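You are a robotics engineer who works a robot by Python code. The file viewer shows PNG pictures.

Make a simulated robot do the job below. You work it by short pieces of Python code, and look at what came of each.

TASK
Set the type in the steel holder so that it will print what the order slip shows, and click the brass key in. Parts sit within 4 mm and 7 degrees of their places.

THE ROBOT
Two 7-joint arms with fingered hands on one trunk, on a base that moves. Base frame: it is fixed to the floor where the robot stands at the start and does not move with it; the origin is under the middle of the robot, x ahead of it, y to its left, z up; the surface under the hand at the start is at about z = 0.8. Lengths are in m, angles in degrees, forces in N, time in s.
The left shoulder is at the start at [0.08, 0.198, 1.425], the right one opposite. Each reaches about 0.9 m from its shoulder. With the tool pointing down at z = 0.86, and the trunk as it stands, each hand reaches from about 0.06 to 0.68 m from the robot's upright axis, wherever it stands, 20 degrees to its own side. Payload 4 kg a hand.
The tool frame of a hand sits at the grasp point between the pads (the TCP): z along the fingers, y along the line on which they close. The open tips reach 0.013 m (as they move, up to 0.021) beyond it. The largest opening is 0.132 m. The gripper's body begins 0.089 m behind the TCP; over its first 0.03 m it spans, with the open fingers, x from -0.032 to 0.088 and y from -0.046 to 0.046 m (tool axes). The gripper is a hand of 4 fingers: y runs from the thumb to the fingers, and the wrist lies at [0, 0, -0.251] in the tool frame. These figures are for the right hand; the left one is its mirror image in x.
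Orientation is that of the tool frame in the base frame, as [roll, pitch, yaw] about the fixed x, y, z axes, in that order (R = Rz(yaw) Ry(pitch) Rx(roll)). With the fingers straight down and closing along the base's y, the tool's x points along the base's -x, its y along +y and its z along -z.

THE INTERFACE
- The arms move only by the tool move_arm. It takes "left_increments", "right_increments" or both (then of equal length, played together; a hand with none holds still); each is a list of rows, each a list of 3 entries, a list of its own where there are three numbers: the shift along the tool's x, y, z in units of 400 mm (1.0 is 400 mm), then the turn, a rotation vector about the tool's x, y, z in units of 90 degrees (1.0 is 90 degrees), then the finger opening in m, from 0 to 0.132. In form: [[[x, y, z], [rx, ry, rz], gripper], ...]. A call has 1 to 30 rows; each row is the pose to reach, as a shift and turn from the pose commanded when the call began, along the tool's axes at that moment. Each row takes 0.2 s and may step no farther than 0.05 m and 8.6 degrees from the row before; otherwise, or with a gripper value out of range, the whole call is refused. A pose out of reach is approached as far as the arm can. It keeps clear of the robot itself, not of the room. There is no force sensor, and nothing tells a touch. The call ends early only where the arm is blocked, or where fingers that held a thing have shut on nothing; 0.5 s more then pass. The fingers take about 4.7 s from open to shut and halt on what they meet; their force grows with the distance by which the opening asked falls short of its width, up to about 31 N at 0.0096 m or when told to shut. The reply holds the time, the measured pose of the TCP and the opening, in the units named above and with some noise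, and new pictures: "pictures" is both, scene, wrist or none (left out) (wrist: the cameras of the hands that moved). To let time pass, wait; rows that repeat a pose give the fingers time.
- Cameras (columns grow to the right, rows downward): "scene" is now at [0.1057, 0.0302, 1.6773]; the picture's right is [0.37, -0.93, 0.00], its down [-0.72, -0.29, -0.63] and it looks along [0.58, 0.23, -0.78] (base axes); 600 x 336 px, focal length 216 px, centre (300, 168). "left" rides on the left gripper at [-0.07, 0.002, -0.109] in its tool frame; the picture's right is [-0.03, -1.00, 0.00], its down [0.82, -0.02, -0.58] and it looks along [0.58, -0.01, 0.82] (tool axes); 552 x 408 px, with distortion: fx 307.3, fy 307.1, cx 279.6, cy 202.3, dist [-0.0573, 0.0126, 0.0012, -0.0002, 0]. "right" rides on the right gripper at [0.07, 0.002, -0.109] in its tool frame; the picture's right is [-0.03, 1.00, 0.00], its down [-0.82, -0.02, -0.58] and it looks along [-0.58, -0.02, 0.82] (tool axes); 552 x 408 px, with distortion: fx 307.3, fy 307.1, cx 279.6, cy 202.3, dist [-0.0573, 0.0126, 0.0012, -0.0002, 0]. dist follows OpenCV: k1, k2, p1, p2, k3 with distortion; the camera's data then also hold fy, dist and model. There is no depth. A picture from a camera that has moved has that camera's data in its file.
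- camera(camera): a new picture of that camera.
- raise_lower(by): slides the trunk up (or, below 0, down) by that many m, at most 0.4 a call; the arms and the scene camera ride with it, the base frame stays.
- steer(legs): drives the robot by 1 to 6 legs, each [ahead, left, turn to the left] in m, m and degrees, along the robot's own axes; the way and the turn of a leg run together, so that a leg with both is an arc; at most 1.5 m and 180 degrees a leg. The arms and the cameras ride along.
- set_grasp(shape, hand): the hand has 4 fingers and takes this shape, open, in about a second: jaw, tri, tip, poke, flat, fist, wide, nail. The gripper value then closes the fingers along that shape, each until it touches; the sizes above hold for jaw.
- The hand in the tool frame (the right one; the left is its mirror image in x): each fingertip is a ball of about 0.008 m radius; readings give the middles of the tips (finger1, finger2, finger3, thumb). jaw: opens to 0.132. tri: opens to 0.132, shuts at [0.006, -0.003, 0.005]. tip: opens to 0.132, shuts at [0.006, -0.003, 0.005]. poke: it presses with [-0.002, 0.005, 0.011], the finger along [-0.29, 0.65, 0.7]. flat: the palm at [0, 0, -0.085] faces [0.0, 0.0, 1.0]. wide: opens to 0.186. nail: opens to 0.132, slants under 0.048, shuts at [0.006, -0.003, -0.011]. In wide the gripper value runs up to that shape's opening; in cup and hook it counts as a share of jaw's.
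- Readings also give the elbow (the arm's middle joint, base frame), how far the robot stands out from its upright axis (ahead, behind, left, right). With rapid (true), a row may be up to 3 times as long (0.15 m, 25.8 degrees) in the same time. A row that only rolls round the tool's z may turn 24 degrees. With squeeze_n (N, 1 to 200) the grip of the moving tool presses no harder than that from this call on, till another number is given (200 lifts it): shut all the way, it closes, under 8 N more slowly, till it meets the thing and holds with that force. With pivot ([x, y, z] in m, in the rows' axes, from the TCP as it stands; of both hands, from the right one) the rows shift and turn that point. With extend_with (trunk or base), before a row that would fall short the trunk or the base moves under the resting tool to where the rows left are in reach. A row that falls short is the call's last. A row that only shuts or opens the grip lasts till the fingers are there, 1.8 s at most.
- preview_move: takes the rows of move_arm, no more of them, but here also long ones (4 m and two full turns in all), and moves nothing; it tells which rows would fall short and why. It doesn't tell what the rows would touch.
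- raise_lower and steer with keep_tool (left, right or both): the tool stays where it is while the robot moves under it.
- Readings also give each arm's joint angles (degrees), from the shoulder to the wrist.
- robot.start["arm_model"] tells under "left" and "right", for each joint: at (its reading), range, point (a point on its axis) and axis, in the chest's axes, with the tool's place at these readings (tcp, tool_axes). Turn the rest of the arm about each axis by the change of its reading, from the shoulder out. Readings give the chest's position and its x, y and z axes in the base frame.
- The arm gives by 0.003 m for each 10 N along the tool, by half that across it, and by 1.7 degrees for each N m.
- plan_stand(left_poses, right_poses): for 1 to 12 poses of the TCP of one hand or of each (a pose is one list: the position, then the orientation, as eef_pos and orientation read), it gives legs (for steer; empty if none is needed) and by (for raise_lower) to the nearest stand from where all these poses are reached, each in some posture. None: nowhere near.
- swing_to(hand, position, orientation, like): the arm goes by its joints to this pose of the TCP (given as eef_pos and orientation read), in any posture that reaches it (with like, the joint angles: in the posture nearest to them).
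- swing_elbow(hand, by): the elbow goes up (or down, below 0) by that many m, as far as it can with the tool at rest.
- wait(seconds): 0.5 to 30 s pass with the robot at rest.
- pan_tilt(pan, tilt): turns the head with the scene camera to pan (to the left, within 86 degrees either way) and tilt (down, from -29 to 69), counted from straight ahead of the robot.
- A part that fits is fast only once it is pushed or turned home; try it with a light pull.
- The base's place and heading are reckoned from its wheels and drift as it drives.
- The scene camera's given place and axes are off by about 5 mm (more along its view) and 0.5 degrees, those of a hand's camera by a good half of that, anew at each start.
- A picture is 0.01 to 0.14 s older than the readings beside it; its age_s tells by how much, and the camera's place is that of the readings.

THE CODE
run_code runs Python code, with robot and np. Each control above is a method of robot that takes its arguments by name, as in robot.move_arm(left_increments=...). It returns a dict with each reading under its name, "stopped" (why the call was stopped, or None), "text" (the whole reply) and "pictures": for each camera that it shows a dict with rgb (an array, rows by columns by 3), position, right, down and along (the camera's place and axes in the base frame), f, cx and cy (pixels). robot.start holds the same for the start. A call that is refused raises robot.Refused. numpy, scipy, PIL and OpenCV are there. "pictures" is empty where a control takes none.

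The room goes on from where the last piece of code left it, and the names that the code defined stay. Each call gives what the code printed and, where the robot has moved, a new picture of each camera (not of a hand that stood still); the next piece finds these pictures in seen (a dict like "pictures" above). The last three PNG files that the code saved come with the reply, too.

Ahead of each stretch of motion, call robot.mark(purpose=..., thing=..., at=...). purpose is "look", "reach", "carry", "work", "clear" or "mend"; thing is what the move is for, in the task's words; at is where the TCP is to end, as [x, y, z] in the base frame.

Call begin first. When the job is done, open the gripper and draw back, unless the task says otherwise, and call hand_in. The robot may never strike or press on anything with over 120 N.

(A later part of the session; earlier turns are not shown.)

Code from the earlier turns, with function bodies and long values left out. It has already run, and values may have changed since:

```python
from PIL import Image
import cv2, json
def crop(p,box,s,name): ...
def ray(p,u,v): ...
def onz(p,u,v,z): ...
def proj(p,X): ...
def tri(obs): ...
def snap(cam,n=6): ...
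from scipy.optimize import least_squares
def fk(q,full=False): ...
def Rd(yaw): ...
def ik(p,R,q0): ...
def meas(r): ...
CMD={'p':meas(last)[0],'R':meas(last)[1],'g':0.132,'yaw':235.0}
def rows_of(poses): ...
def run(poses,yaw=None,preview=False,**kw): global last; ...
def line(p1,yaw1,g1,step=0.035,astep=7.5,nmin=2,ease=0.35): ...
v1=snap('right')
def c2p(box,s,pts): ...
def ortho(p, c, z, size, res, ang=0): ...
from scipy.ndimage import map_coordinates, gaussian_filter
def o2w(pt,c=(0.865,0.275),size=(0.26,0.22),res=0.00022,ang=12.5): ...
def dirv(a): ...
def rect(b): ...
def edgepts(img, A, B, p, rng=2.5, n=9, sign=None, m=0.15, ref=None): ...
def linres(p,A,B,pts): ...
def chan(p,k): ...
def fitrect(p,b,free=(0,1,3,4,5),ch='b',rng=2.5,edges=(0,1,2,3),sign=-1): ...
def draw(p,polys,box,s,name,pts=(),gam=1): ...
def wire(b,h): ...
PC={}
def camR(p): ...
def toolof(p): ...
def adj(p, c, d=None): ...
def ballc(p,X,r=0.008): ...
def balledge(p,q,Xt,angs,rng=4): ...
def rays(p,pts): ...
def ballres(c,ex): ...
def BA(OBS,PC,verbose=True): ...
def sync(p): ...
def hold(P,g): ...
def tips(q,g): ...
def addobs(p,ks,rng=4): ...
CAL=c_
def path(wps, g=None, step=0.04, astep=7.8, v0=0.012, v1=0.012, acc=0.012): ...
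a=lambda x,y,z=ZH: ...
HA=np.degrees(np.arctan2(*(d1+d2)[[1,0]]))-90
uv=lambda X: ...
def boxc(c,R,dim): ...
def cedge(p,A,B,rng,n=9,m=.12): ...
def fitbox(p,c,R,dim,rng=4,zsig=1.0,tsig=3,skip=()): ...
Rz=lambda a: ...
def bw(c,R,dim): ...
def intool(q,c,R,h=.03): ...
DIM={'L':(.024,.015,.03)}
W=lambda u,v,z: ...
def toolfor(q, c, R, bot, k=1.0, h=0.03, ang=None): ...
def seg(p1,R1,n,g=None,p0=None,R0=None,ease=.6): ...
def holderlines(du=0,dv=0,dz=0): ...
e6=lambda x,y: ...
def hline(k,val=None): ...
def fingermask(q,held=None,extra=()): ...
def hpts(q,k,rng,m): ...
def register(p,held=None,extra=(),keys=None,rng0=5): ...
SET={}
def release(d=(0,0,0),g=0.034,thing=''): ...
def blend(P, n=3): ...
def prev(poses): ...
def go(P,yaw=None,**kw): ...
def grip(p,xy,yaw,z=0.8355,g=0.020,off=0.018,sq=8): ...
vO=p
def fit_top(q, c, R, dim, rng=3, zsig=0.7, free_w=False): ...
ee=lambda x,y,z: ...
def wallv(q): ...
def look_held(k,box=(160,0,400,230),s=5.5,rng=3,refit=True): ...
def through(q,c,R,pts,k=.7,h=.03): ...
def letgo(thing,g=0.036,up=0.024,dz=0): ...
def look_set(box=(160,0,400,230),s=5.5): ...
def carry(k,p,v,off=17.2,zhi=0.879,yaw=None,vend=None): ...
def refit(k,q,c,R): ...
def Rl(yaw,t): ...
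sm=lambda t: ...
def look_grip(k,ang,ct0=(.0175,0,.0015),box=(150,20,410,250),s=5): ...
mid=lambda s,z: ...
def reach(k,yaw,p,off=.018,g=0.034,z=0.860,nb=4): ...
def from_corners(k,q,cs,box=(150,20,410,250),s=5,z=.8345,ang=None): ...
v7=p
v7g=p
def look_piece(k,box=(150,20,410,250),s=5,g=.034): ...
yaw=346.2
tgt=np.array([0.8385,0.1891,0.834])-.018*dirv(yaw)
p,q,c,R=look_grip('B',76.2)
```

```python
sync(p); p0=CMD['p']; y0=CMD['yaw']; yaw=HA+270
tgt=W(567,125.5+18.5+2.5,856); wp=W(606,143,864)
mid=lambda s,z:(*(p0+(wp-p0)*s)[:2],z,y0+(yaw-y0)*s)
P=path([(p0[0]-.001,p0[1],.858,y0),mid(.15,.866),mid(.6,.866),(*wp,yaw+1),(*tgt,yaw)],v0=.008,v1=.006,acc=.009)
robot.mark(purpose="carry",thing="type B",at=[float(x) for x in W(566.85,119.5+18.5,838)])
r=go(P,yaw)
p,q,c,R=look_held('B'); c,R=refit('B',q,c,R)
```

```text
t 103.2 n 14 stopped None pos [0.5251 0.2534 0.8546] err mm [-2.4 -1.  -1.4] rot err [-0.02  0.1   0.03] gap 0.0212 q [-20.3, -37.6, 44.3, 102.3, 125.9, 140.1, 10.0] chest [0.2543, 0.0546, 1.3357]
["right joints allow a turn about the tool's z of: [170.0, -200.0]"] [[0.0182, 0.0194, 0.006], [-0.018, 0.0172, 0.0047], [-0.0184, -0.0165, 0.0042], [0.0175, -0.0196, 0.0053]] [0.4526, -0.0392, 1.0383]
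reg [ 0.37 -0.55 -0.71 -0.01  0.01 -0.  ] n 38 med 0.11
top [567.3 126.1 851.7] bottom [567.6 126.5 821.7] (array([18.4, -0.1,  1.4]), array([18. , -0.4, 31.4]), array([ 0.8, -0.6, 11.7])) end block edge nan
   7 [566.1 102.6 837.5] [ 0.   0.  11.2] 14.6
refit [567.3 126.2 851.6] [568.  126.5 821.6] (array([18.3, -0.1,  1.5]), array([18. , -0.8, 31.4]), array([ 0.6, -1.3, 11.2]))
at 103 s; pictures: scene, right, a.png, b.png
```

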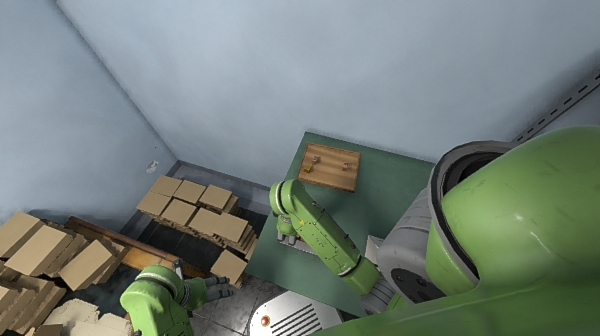

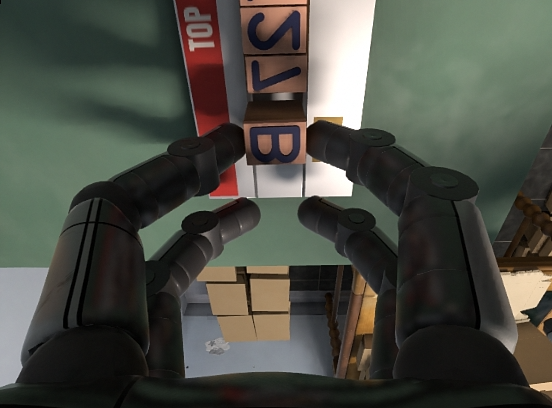

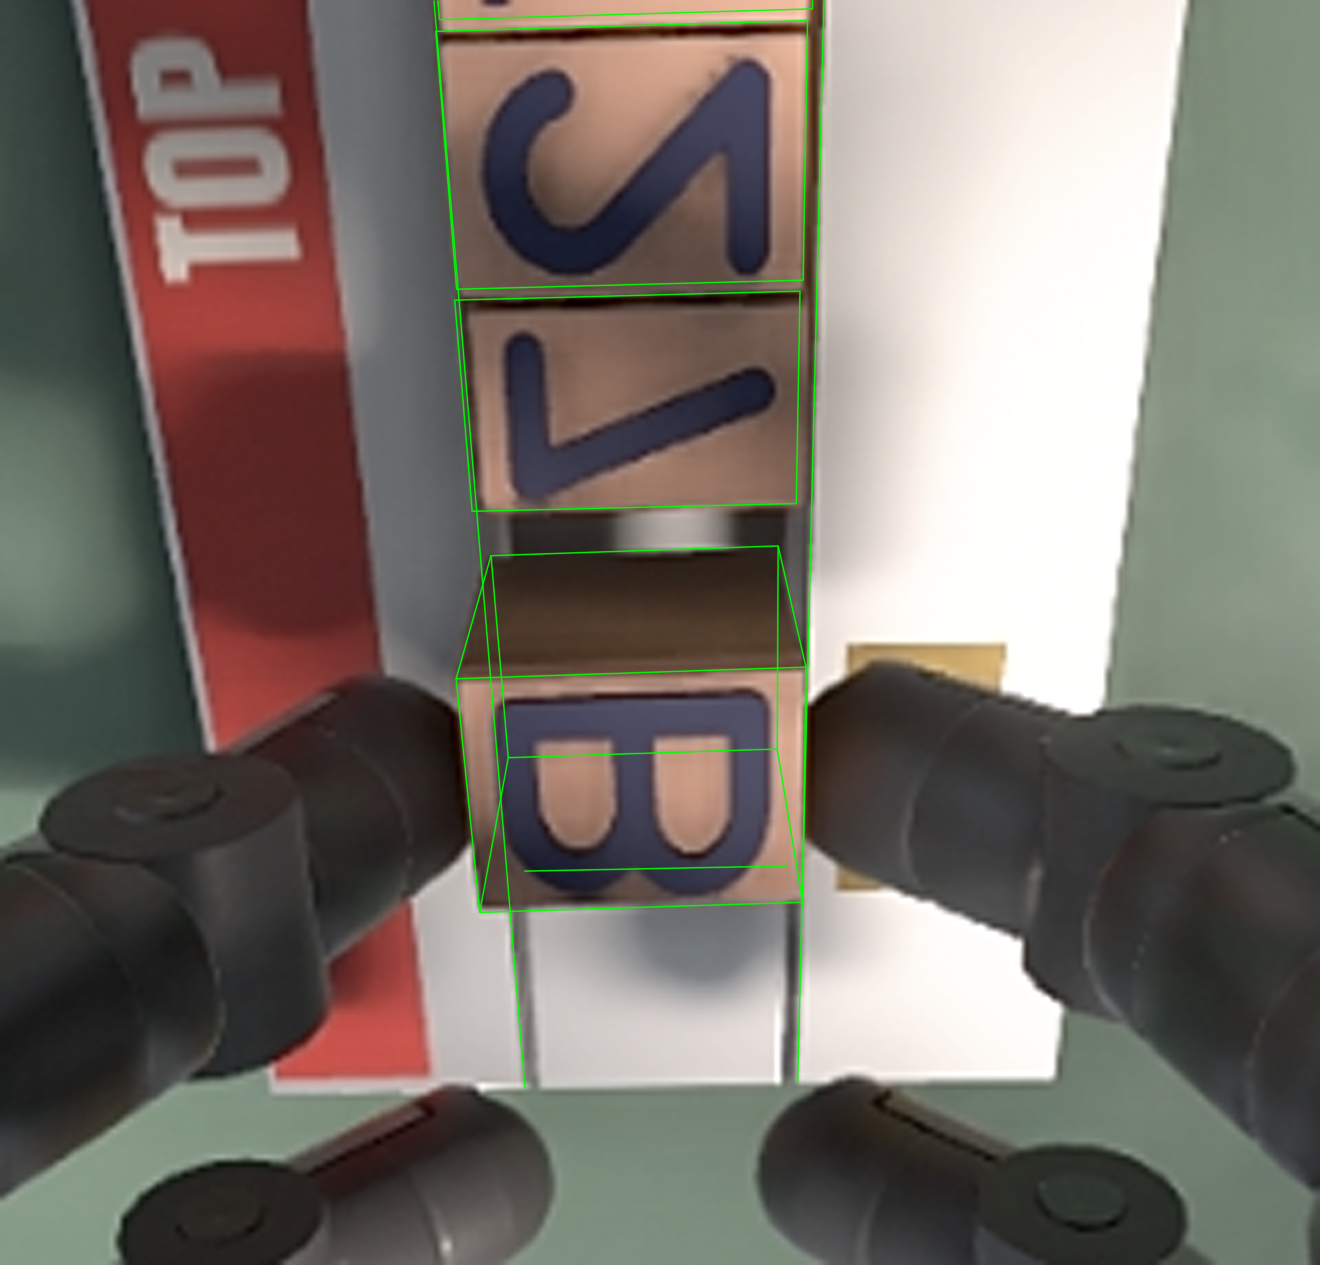

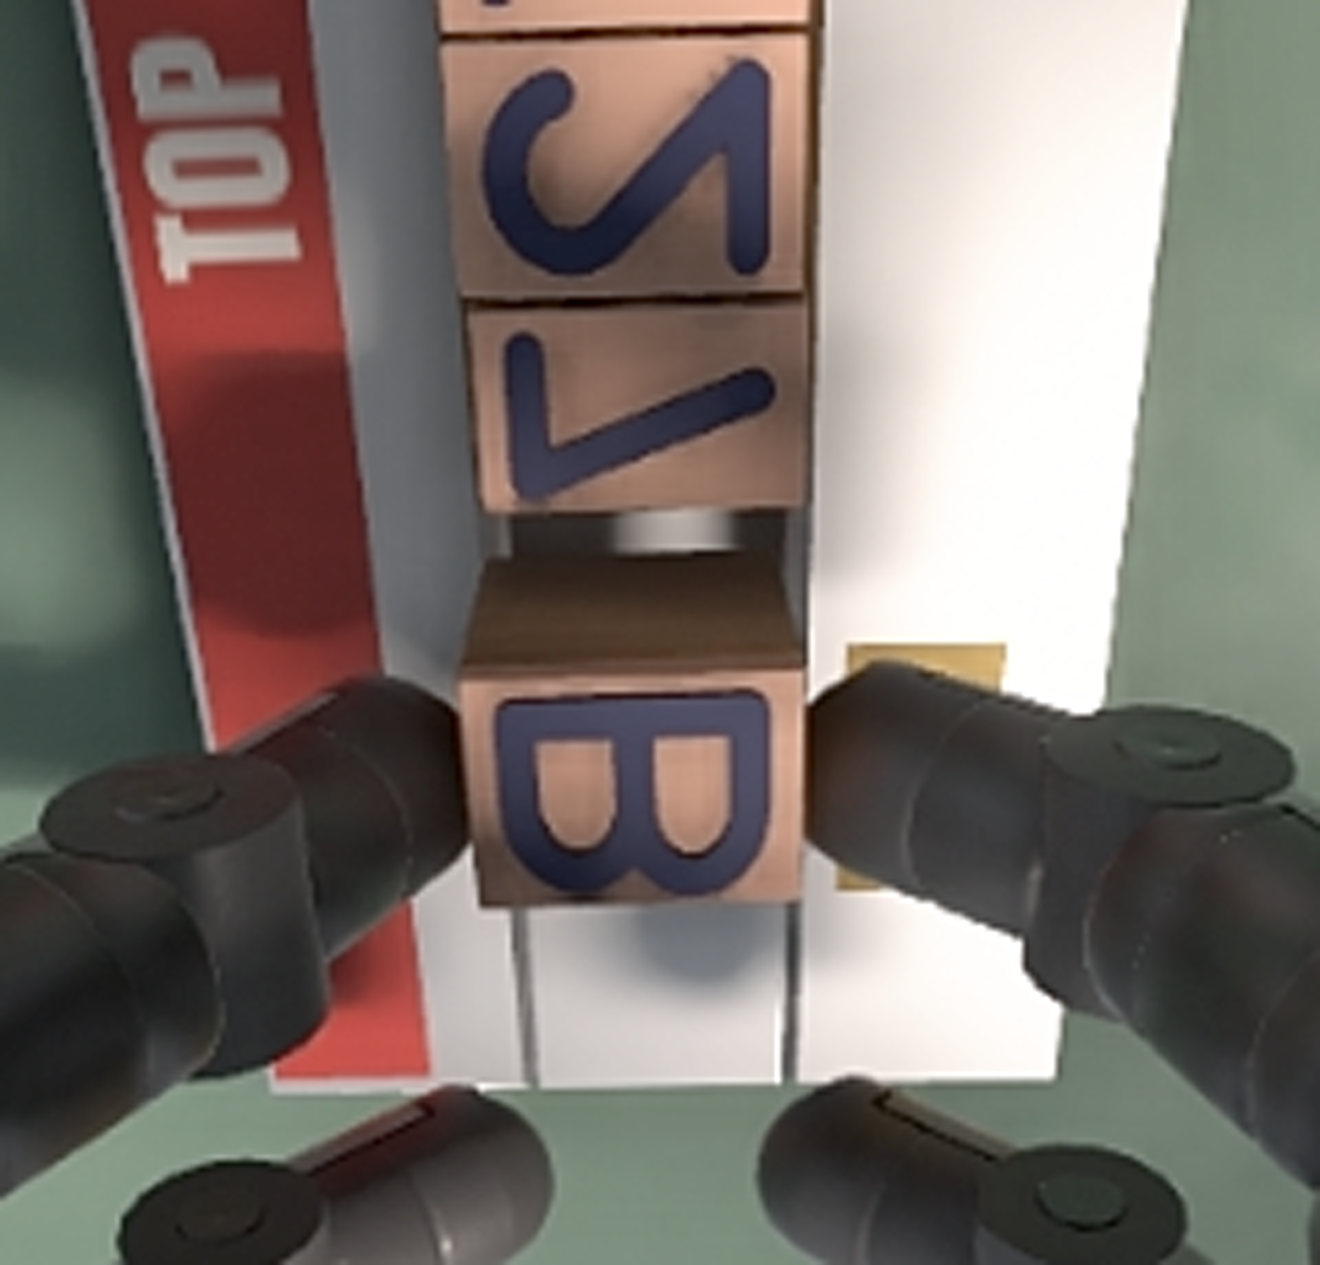

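```python
r=go(through(q,c,R,[(566.85,123.5,819,2),(566.85,121.5,808.5,3),(566.85,119.5,807.5,2),(566.85,119.4,806,1)]))
p,q,c,R=look_held('B',rng=2)
```

```text
t 105.0 n 8 stopped None pos [0.5276 0.2469 0.8404] err mm [-1.1  1.2  3.1] rot err [ 0.27 -0.2   0.  ] gap 0.0212 q [-19.2, -37.2, 41.4, 102.6, 128.8, 137.0, 11.3] chest [0.2543, 0.0548, 1.3357]
["right joints allow a turn about the tool's z of: [170.0, -200.0]"] [[0.0182, 0.0194, 0.006], [-0.018, 0.0172, 0.0047], [-0.0184, -0.0165, 0.0042], [0.0175, -0.0196, 0.0053]] [0.4472, -0.0419, 1.038]
reg [ 1.83 -0.29 -2.62  0.   -0.   -0.01] n 29 med 0.09
top [566.1 119.7 835. ] bottom [566.5 119.9 805. ] (array([18.7, -0.2,  1.7]), array([18.3, -0.9, 31.7]), array([ 0.4, -0.7, 11. ])) end block edge nan
   2 [566.4  87.5 833.9] [ 0.   0.  11.3] 15.0
   7 [566.2 103.5 836. ] [ 0.   0.  11.7] 13.8
at 105 s; pictures: scene, right, a.png, b.png
```

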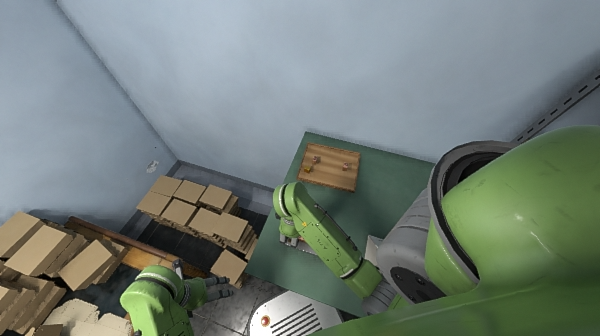

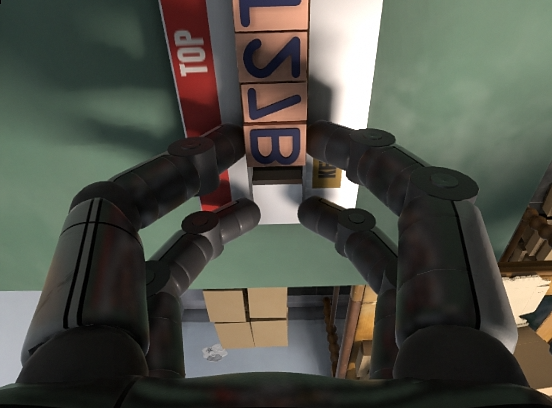

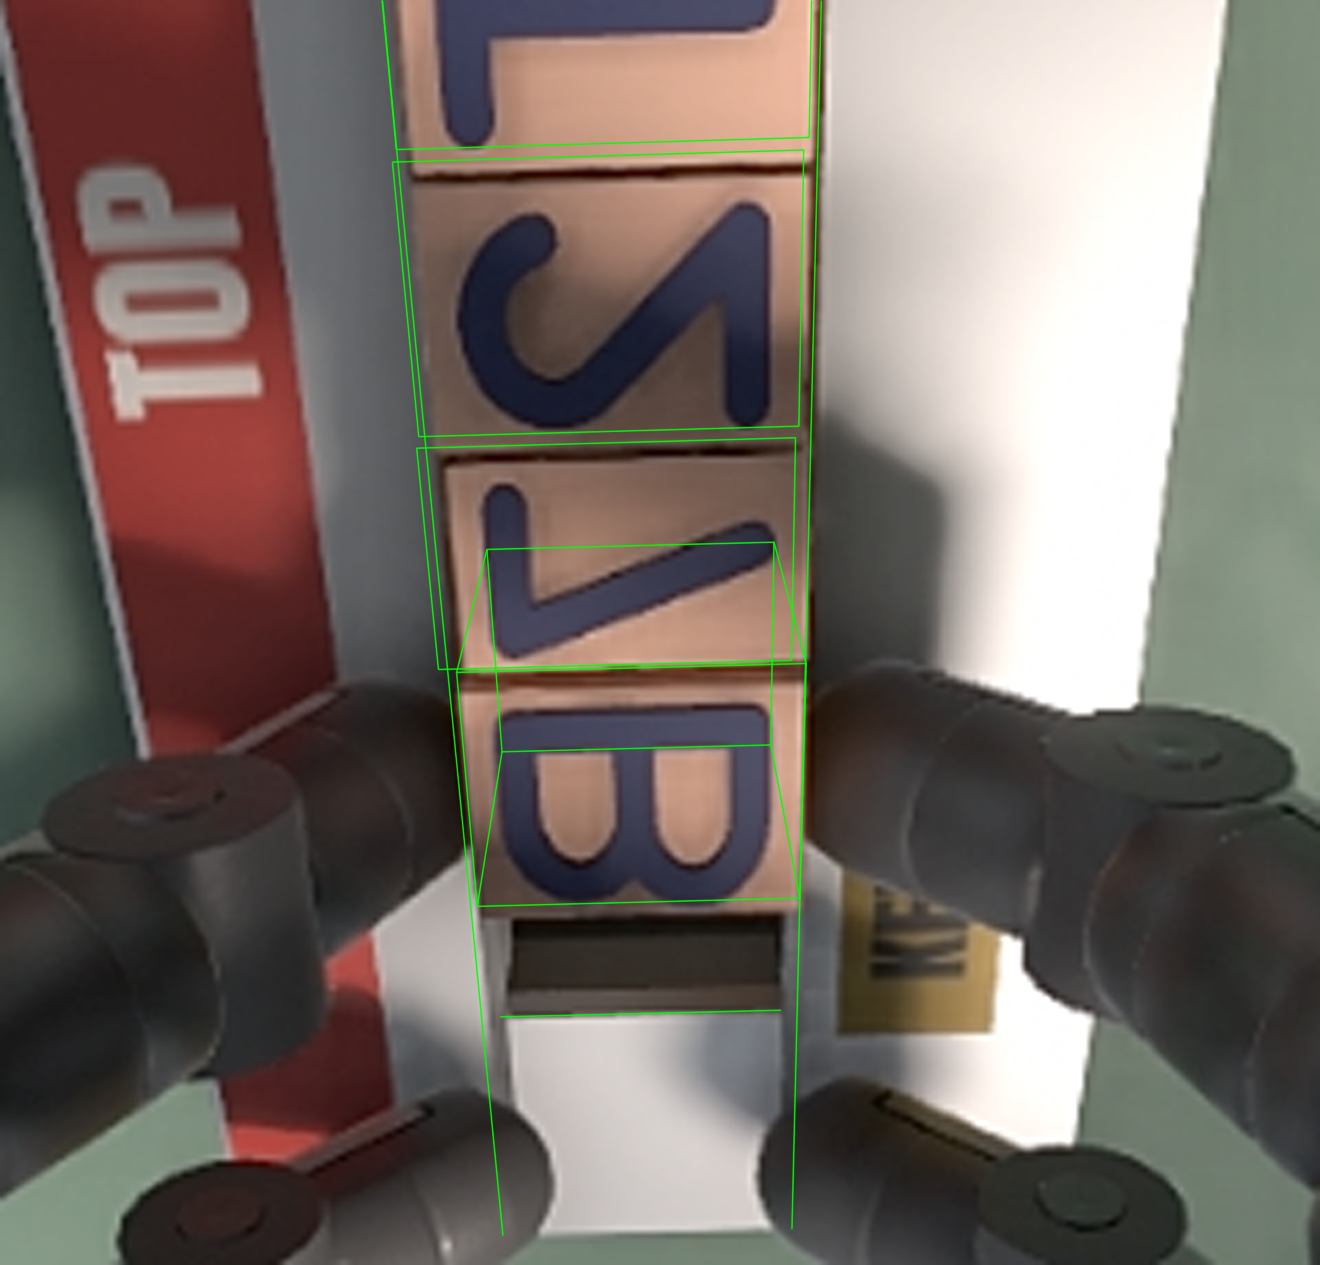

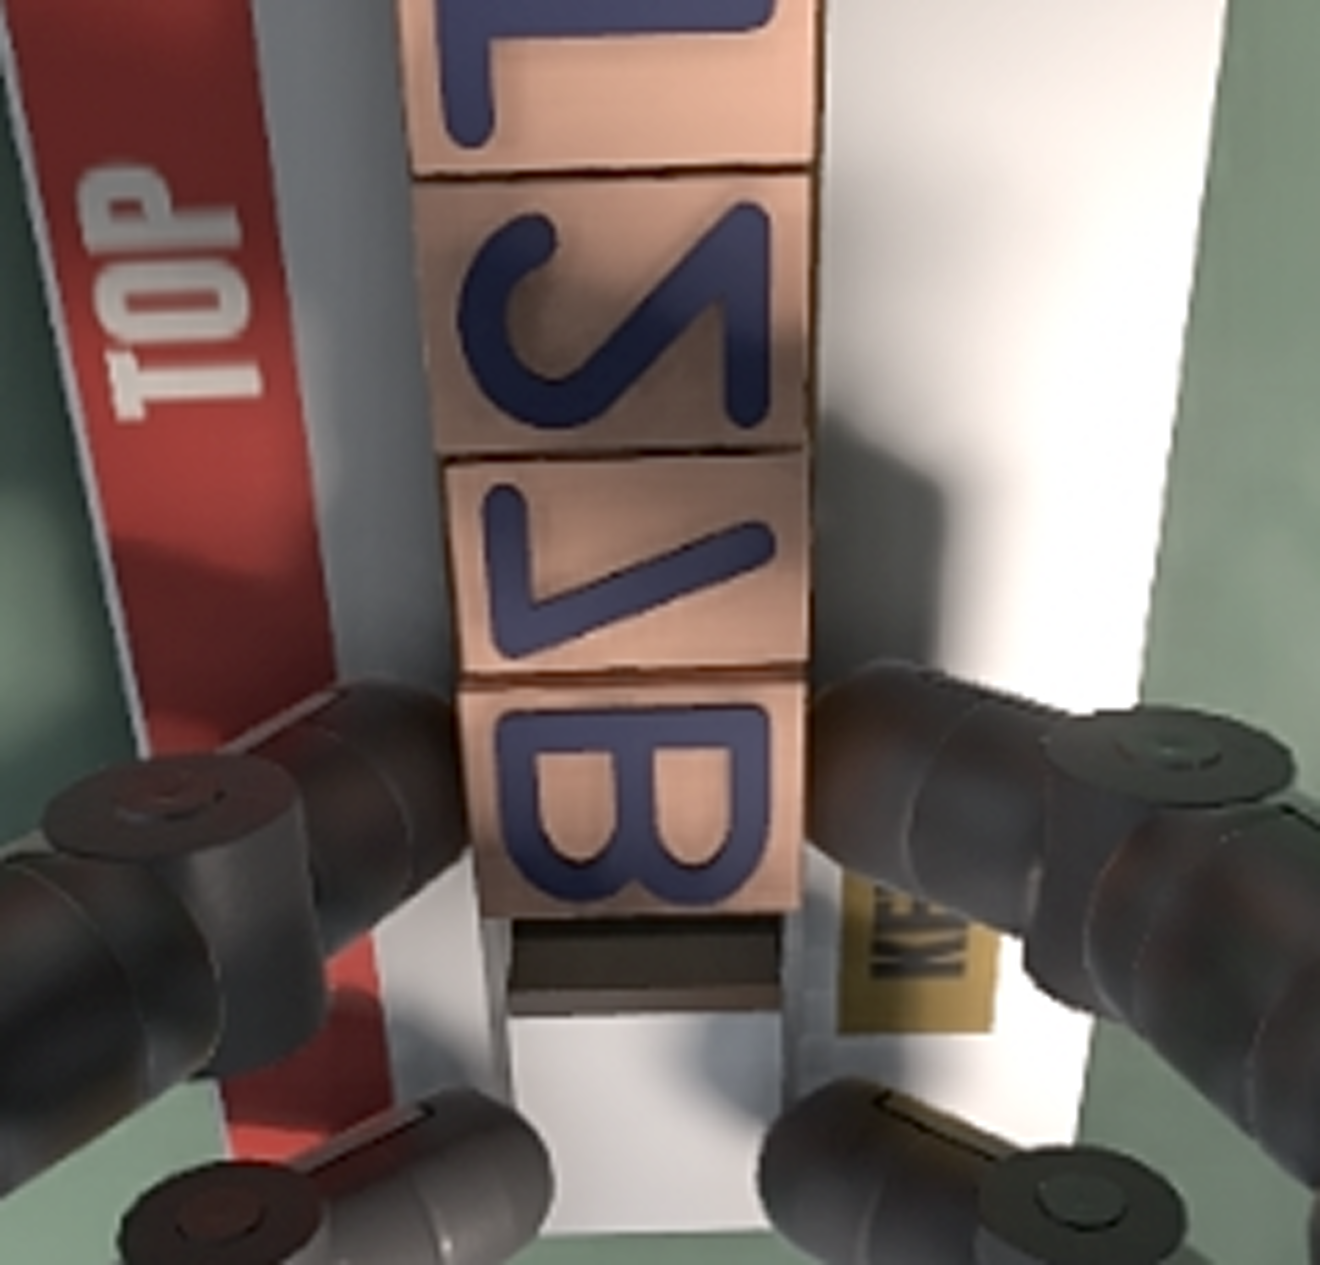

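```python
SET['7']=(W(566.7,103,836),Rz(HA)); SET['B']=(W(566.5,119.7,836),Rz(HA)); DIM['7']=(.024,.0142,.03)
r=letgo('type B',g=0.034,up=0.025)
p,q=look_set(); pB=p
ims=[]
for v in(v1,vO,v7,v7g):
    qq=adj(v,CAL); u0=proj(qq,np.r_[PC['K'][:2],.82])[0].astype(int); box=(u0[0]-40,u0[1]-40,u0[0]+40,u0[1]+40)
    draw(qq,bw(np.r_[0.7875,0.3345,.834],Rz(94.4),DIM['K']),box,8,'t.png',gam=.7); ims.append(np.array(Image.open('t.png')))
import os; os.remove('t.png')
Image.fromarray(np.vstack([np.hstack(ims[:2]),np.hstack(ims[2:])])).save('b.png')
```

```text
t 107.3 n 5 stopped None pos [0.5272 0.247  0.8638] err mm [-0.8  0.7  2.1] rot err [0.01 0.03 0.08] gap 0.0323 q [-19.2, -39.6, 47.1, 102.7, 124.0, 143.5, 6.6] chest [0.2543, 0.0547, 1.3357]
["right joints allow a turn about the tool's z of: [180.0, -190.0]"] [[0.0179, 0.0259, 0.0058], [-0.0186, 0.0252, 0.0054], [-0.0183, -0.0246, 0.0053], [0.0174, -0.0247, 0.006]] [0.4484, -0.0412, 1.0422]
reg [ 0.7  -2.14 -0.84 -0.01  0.01 -0.16] n 64 med 0.165
[566.9 137.8 863.4]
at 107 s; pictures: scene, right, a.png, b.png
```

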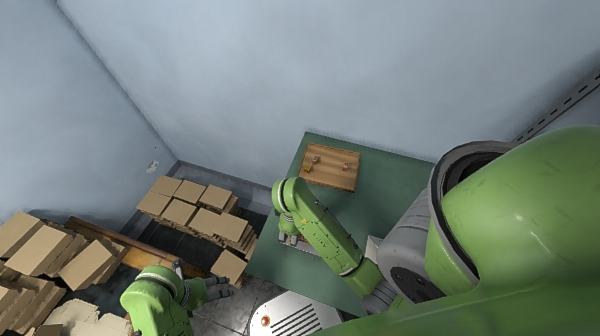

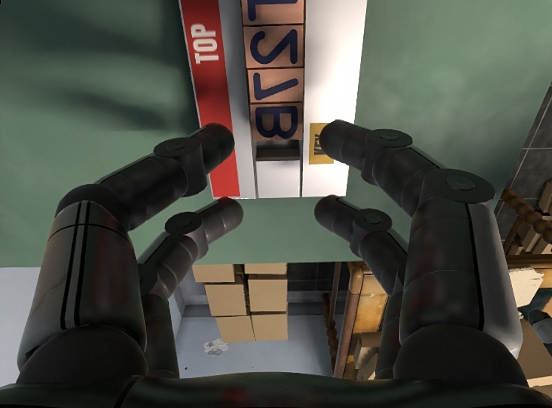

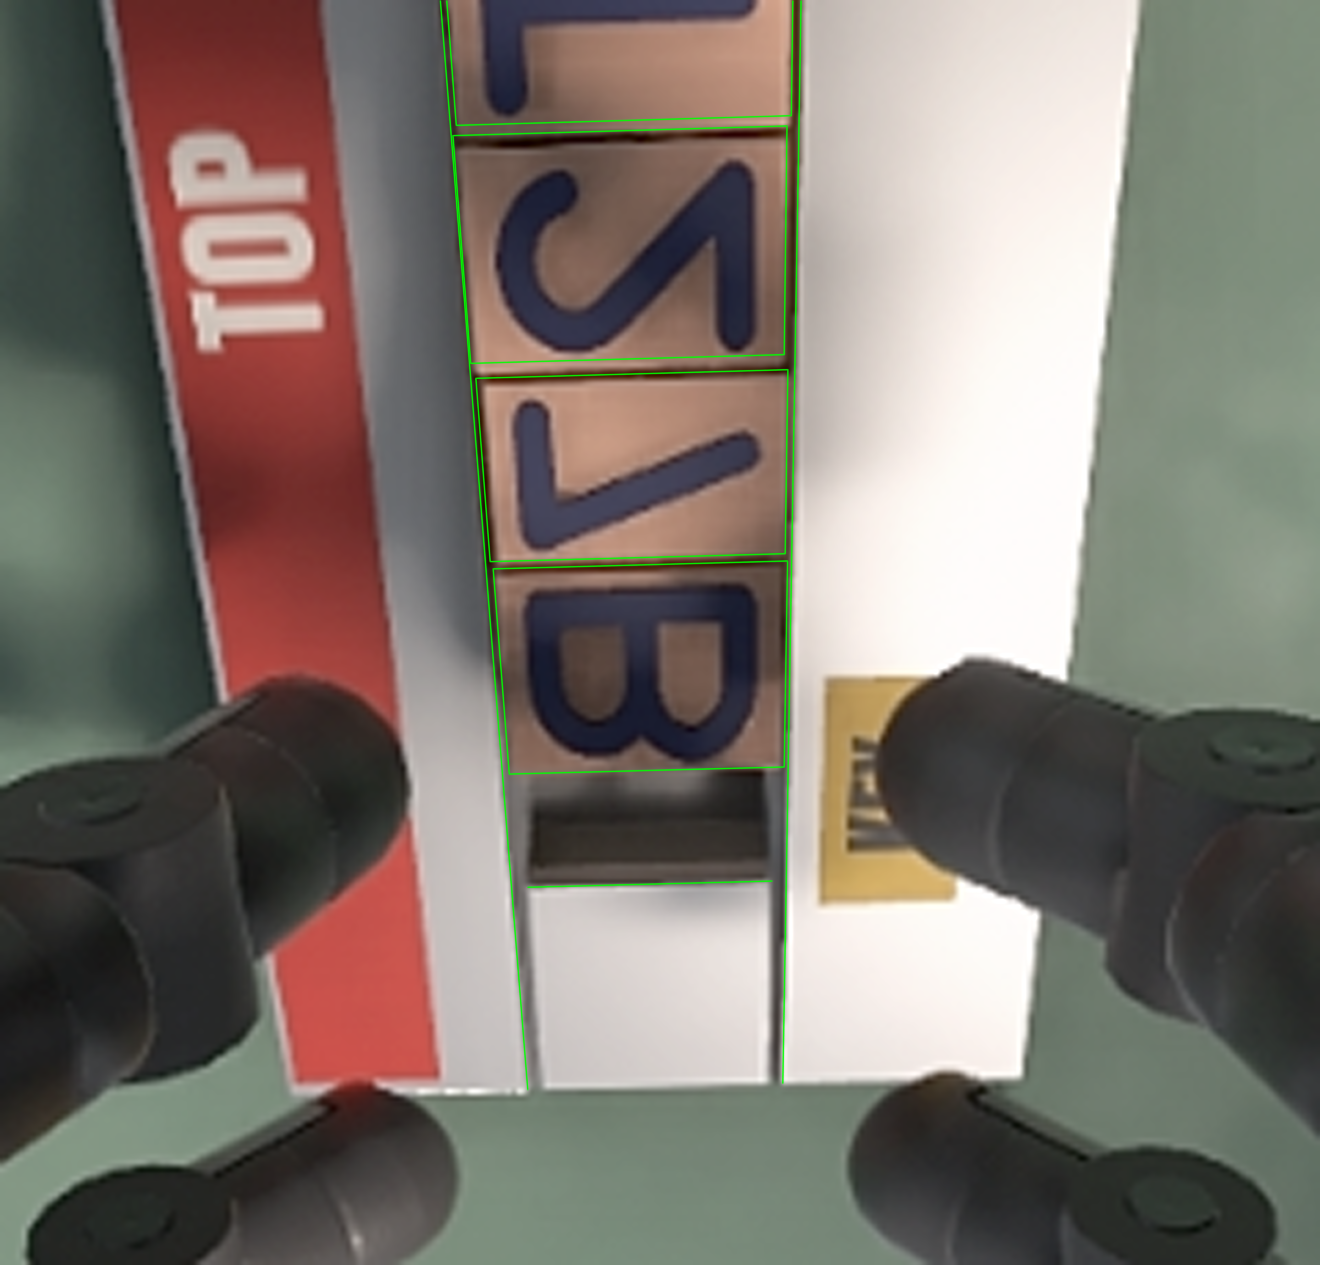

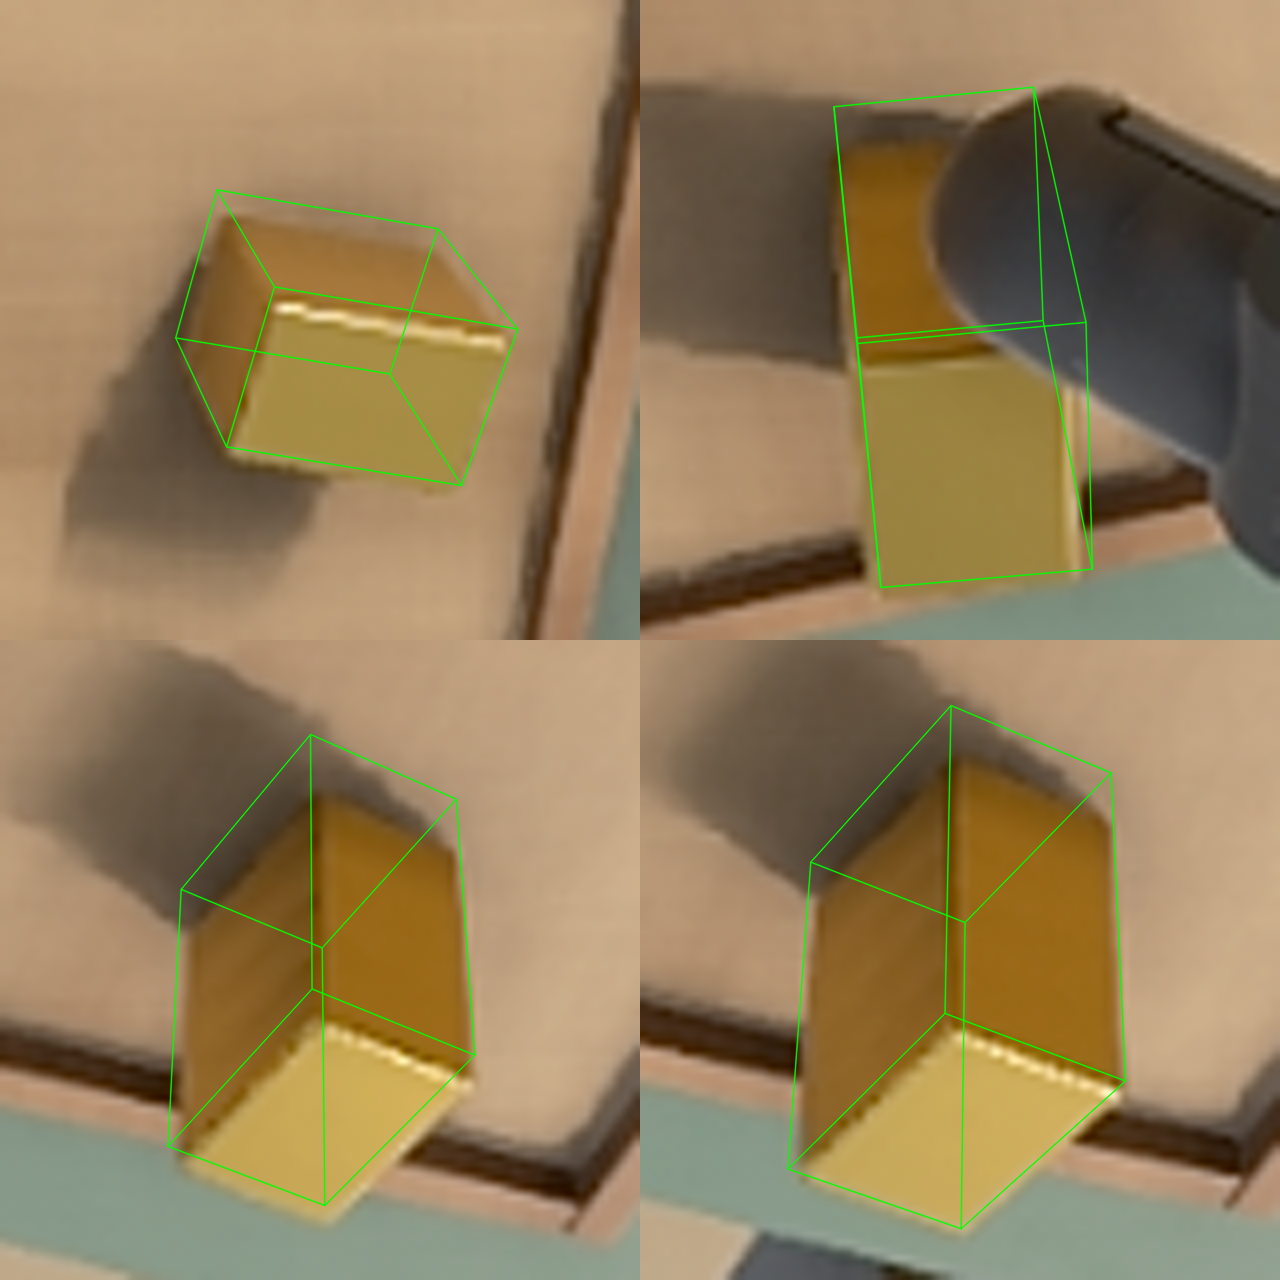

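```python
for v,off,cs in[(v7,(0,640),[(317,790),(455,850),(188,932),(320,1020),(473,1085),(180,1165),(330,1226)]),(v7g,(640,640),[(955,752),(1110,818),(818,900),(950,1028),(1125,1095),(798,1178),(963,1238)])]:
    qq=adj(v,CAL); u0=proj(qq,np.r_[PC['K'][:2],.82])[0].astype(int)
    px=np.array(c2p((u0[0]-40,u0[1]-40),8,np.array(cs)-off))
    C0=proj(qq,boxc(np.r_[0.7875,0.3365,.835],Rz(94.4),(.023,.0155,.028))); idx=[np.linalg.norm(C0-x,axis=1).argmin() for x in px]
    f=lambda x:(proj(qq,boxc(np.r_[x[0],x[1],803.8+x[5]]/1000,Rz(x[2]),x[3:]/1000)[idx])-px).ravel()
    s=least_squares(f,[787,336,94,23,15.5,28]); print(idx,s.x,s.fun.std())
PC['K'][:2]=(0.787,0.3355); DIM['K']=(.0232,.0158,.028)
r=reach('K',364.4,pB)
p,q,c,R=look_piece('K')
```

```text
[np.int64(6), np.int64(7), np.int64(5), np.int64(2), np.int64(3), np.int64(1), np.int64(0)] [783.1695 339.6774  93.5712  23.277   15.7979  27.565 ] 0.15961711790738867
[np.int64(6), np.int64(7), np.int64(5), np.int64(2), np.int64(3), np.int64(1), np.int64(0)] [783.8526 339.1002  93.9927  23.7802  15.9268  27.4279] 0.1276696280180992
t 110.8 n 14 stopped None pos [0.7684 0.3308 0.8594] err mm [-0.7 -3.3 -0.6] rot err [ 0.09  0.11 -0.1 ] gap 0.0323 q [8.4, -3.9, 52.9, 52.7, 135.0, 127.0, -92.7] chest [0.2558, 0.0564, 1.3352]
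["right joints allow a turn about the tool's z of: [270.0, -80.0]"] [[0.0179, 0.0259, 0.0058], [-0.0186, 0.0252, 0.0054], [-0.0183, -0.0246, 0.0053], [0.0174, -0.0247, 0.006]] [0.5596, 0.1089, 1.0837]
K [0.7838 0.3344 0.8319] (array([15.9, -1.2, 28.4]), array([15.9, -1.2, 58.4]), array([ 0.,  0., 94.])) (0.0232, np.float64(0.015900542633059272), 0.028) tcp [0.768  0.3319 0.8603]
at 111 s; pictures: scene, right, a.png
```

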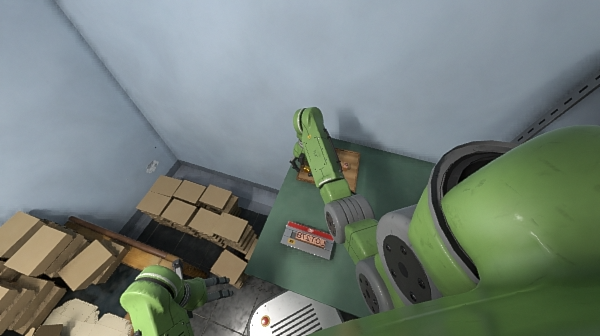

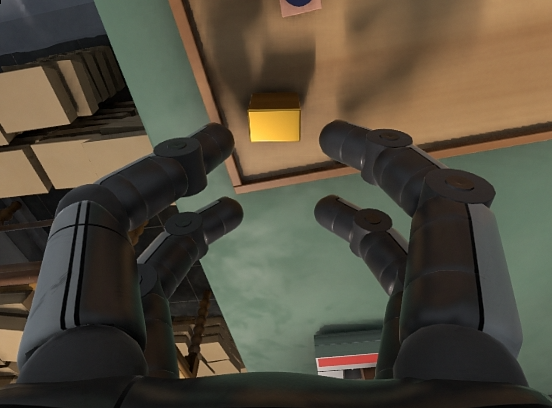

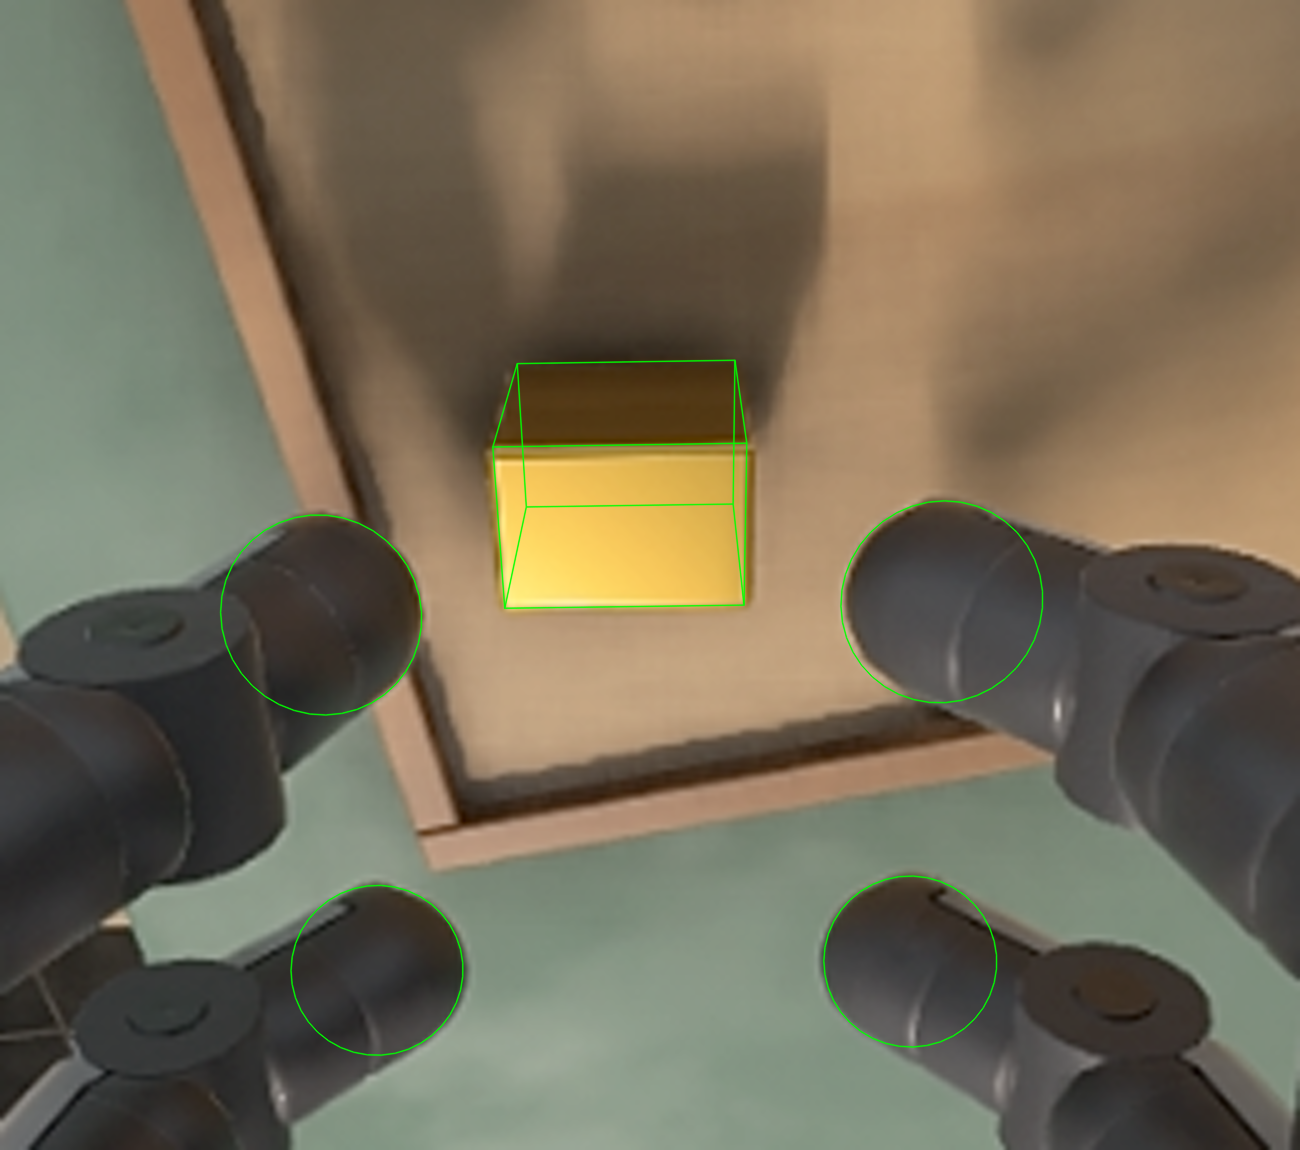

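```python
DIM['K']=(.024,.016,.028)
sync(p); yaw=364.0; tgt=np.array([0.7836,0.3344,0.8312])-.018*dirv(yaw)
r=go(seg(tgt+[0,0,.017],Rd(yaw),2,ease=0)+seg(tgt,Rd(yaw),3,p0=tgt+[0,0,.017],R0=Rd(yaw),ease=0)+[(tgt,Rd(yaw),.018)],yaw,squeeze_n=12)
p,q,c,R=look_grip('K',94)
```

```text
t 114.0 n 6 stopped None pos [0.7667 0.3337 0.8311] err mm [ 1.1  0.6 -0.1] rot err [ 0.09  0.21 -0.1 ] gap 0.0178 q [8.1, -2.6, 47.9, 52.6, 138.5, 121.3, -88.5] chest [0.2559, 0.0566, 1.3352]
["right joints allow a turn about the tool's z of: [270.0, -90.0]"] [[0.0174, 0.0195, 0.006], [-0.0185, 0.0138, 0.0045], [-0.0175, -0.0144, 0.0045], [0.0183, -0.0185, 0.0054]] [0.5557, 0.1094, 1.0762]
[0.783  0.3357 0.8297] (array([16.2,  0.2,  0.8]), array([17.3,  0.2, 30.8]), array([-1.9, -0. , 93.9])) [0.7668 0.3348 0.8306]
at 114 s; pictures: scene, right, a.png
```

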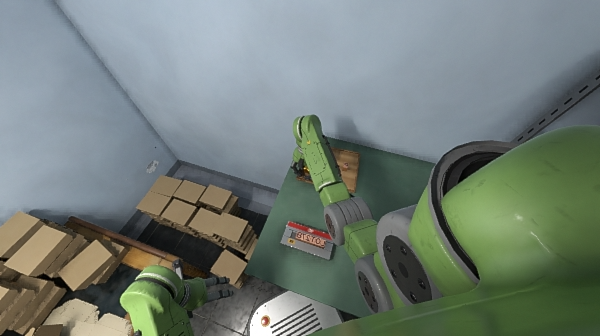

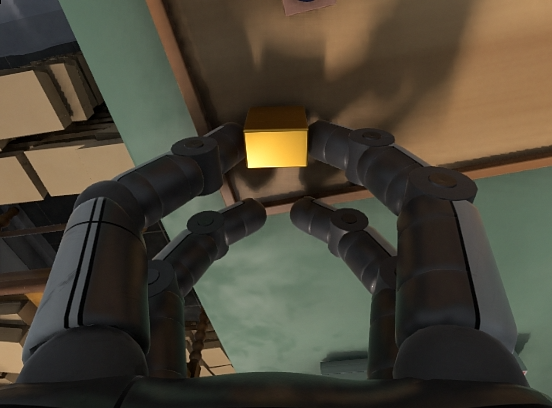

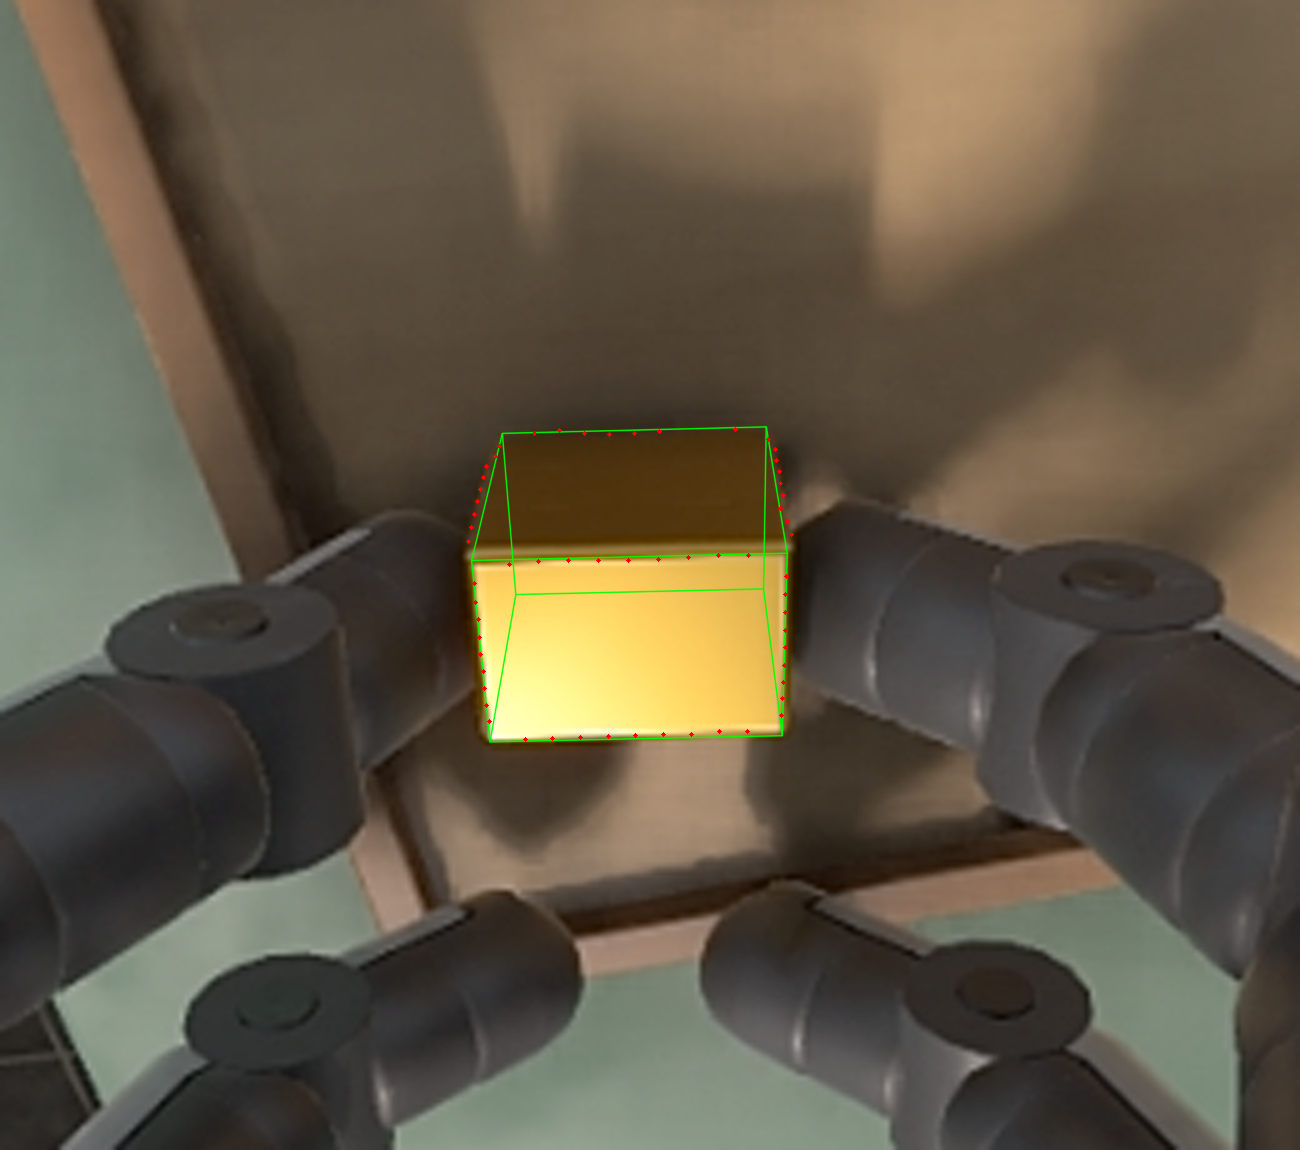

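```python
sync(p); p0=CMD['p']; y0=CMD['yaw']; yaw=HA+270
tgt=W(567,162,855.5); wp=W(606,165,863)
mid=lambda s,z:(*(p0+(wp-p0)*s)[:2],z,y0+(yaw-y0)*s)
P=path([(p0[0]-.001,p0[1],.856,y0),mid(.15,.864),mid(.6,.865),(*wp,yaw+1),(*tgt,yaw)],v0=.008,v1=.006,acc=.009)
robot.mark(purpose="carry",thing="brass key",at=[float(x) for x in W(566.85,139+16.6,836)])
r=go(P,yaw)
p,q,c,R=look_held('K'); c,R=refit('K',q,c,R)
```

```text
t 118.1 n 17 stopped None pos [0.5227 0.2676 0.857 ] err mm [-1.7 -2.   1.5] rot err [-0.29 -0.06  0.53] gap 0.0184 q [-21.9, -34.9, 44.5, 100.2, 124.5, 142.0, 9.8] chest [0.2545, 0.0548, 1.3357]
["right joints allow a turn about the tool's z of: [180.0, -200.0]"] [[0.0185, 0.0191, 0.0047], [-0.0181, 0.0135, 0.0041], [-0.018, -0.0127, 0.003], [0.018, -0.0185, 0.0048]] [0.456, -0.0238, 1.0375]
reg [ 0.54 -0.17 -2.58 -0.01  0.   -0.  ] n 43 med 0.185
top [566.  142.3 854.1] bottom [566.  141.2 826.2] (array([17.2,  0.4,  0.9]), array([18.2,  0.4, 28.9]), array([-2.2,  0.1, 11.8])) end block edge nan
   7 [566.  103.2 837.8] [ 0.   0.  11.4] 14.4
   B [566.1 119.5 837.7] [ 0.   0.  11.5] 18.2
refit [566.1 142.1 854.5] [565.9 139.6 826.7] (array([17.5,  0.4,  0.5]), array([20. ,  0.5, 30.4]), array([-5.1,  0.3, 11.7]))
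at 118 s; pictures: scene, right, a.png, b.png
```

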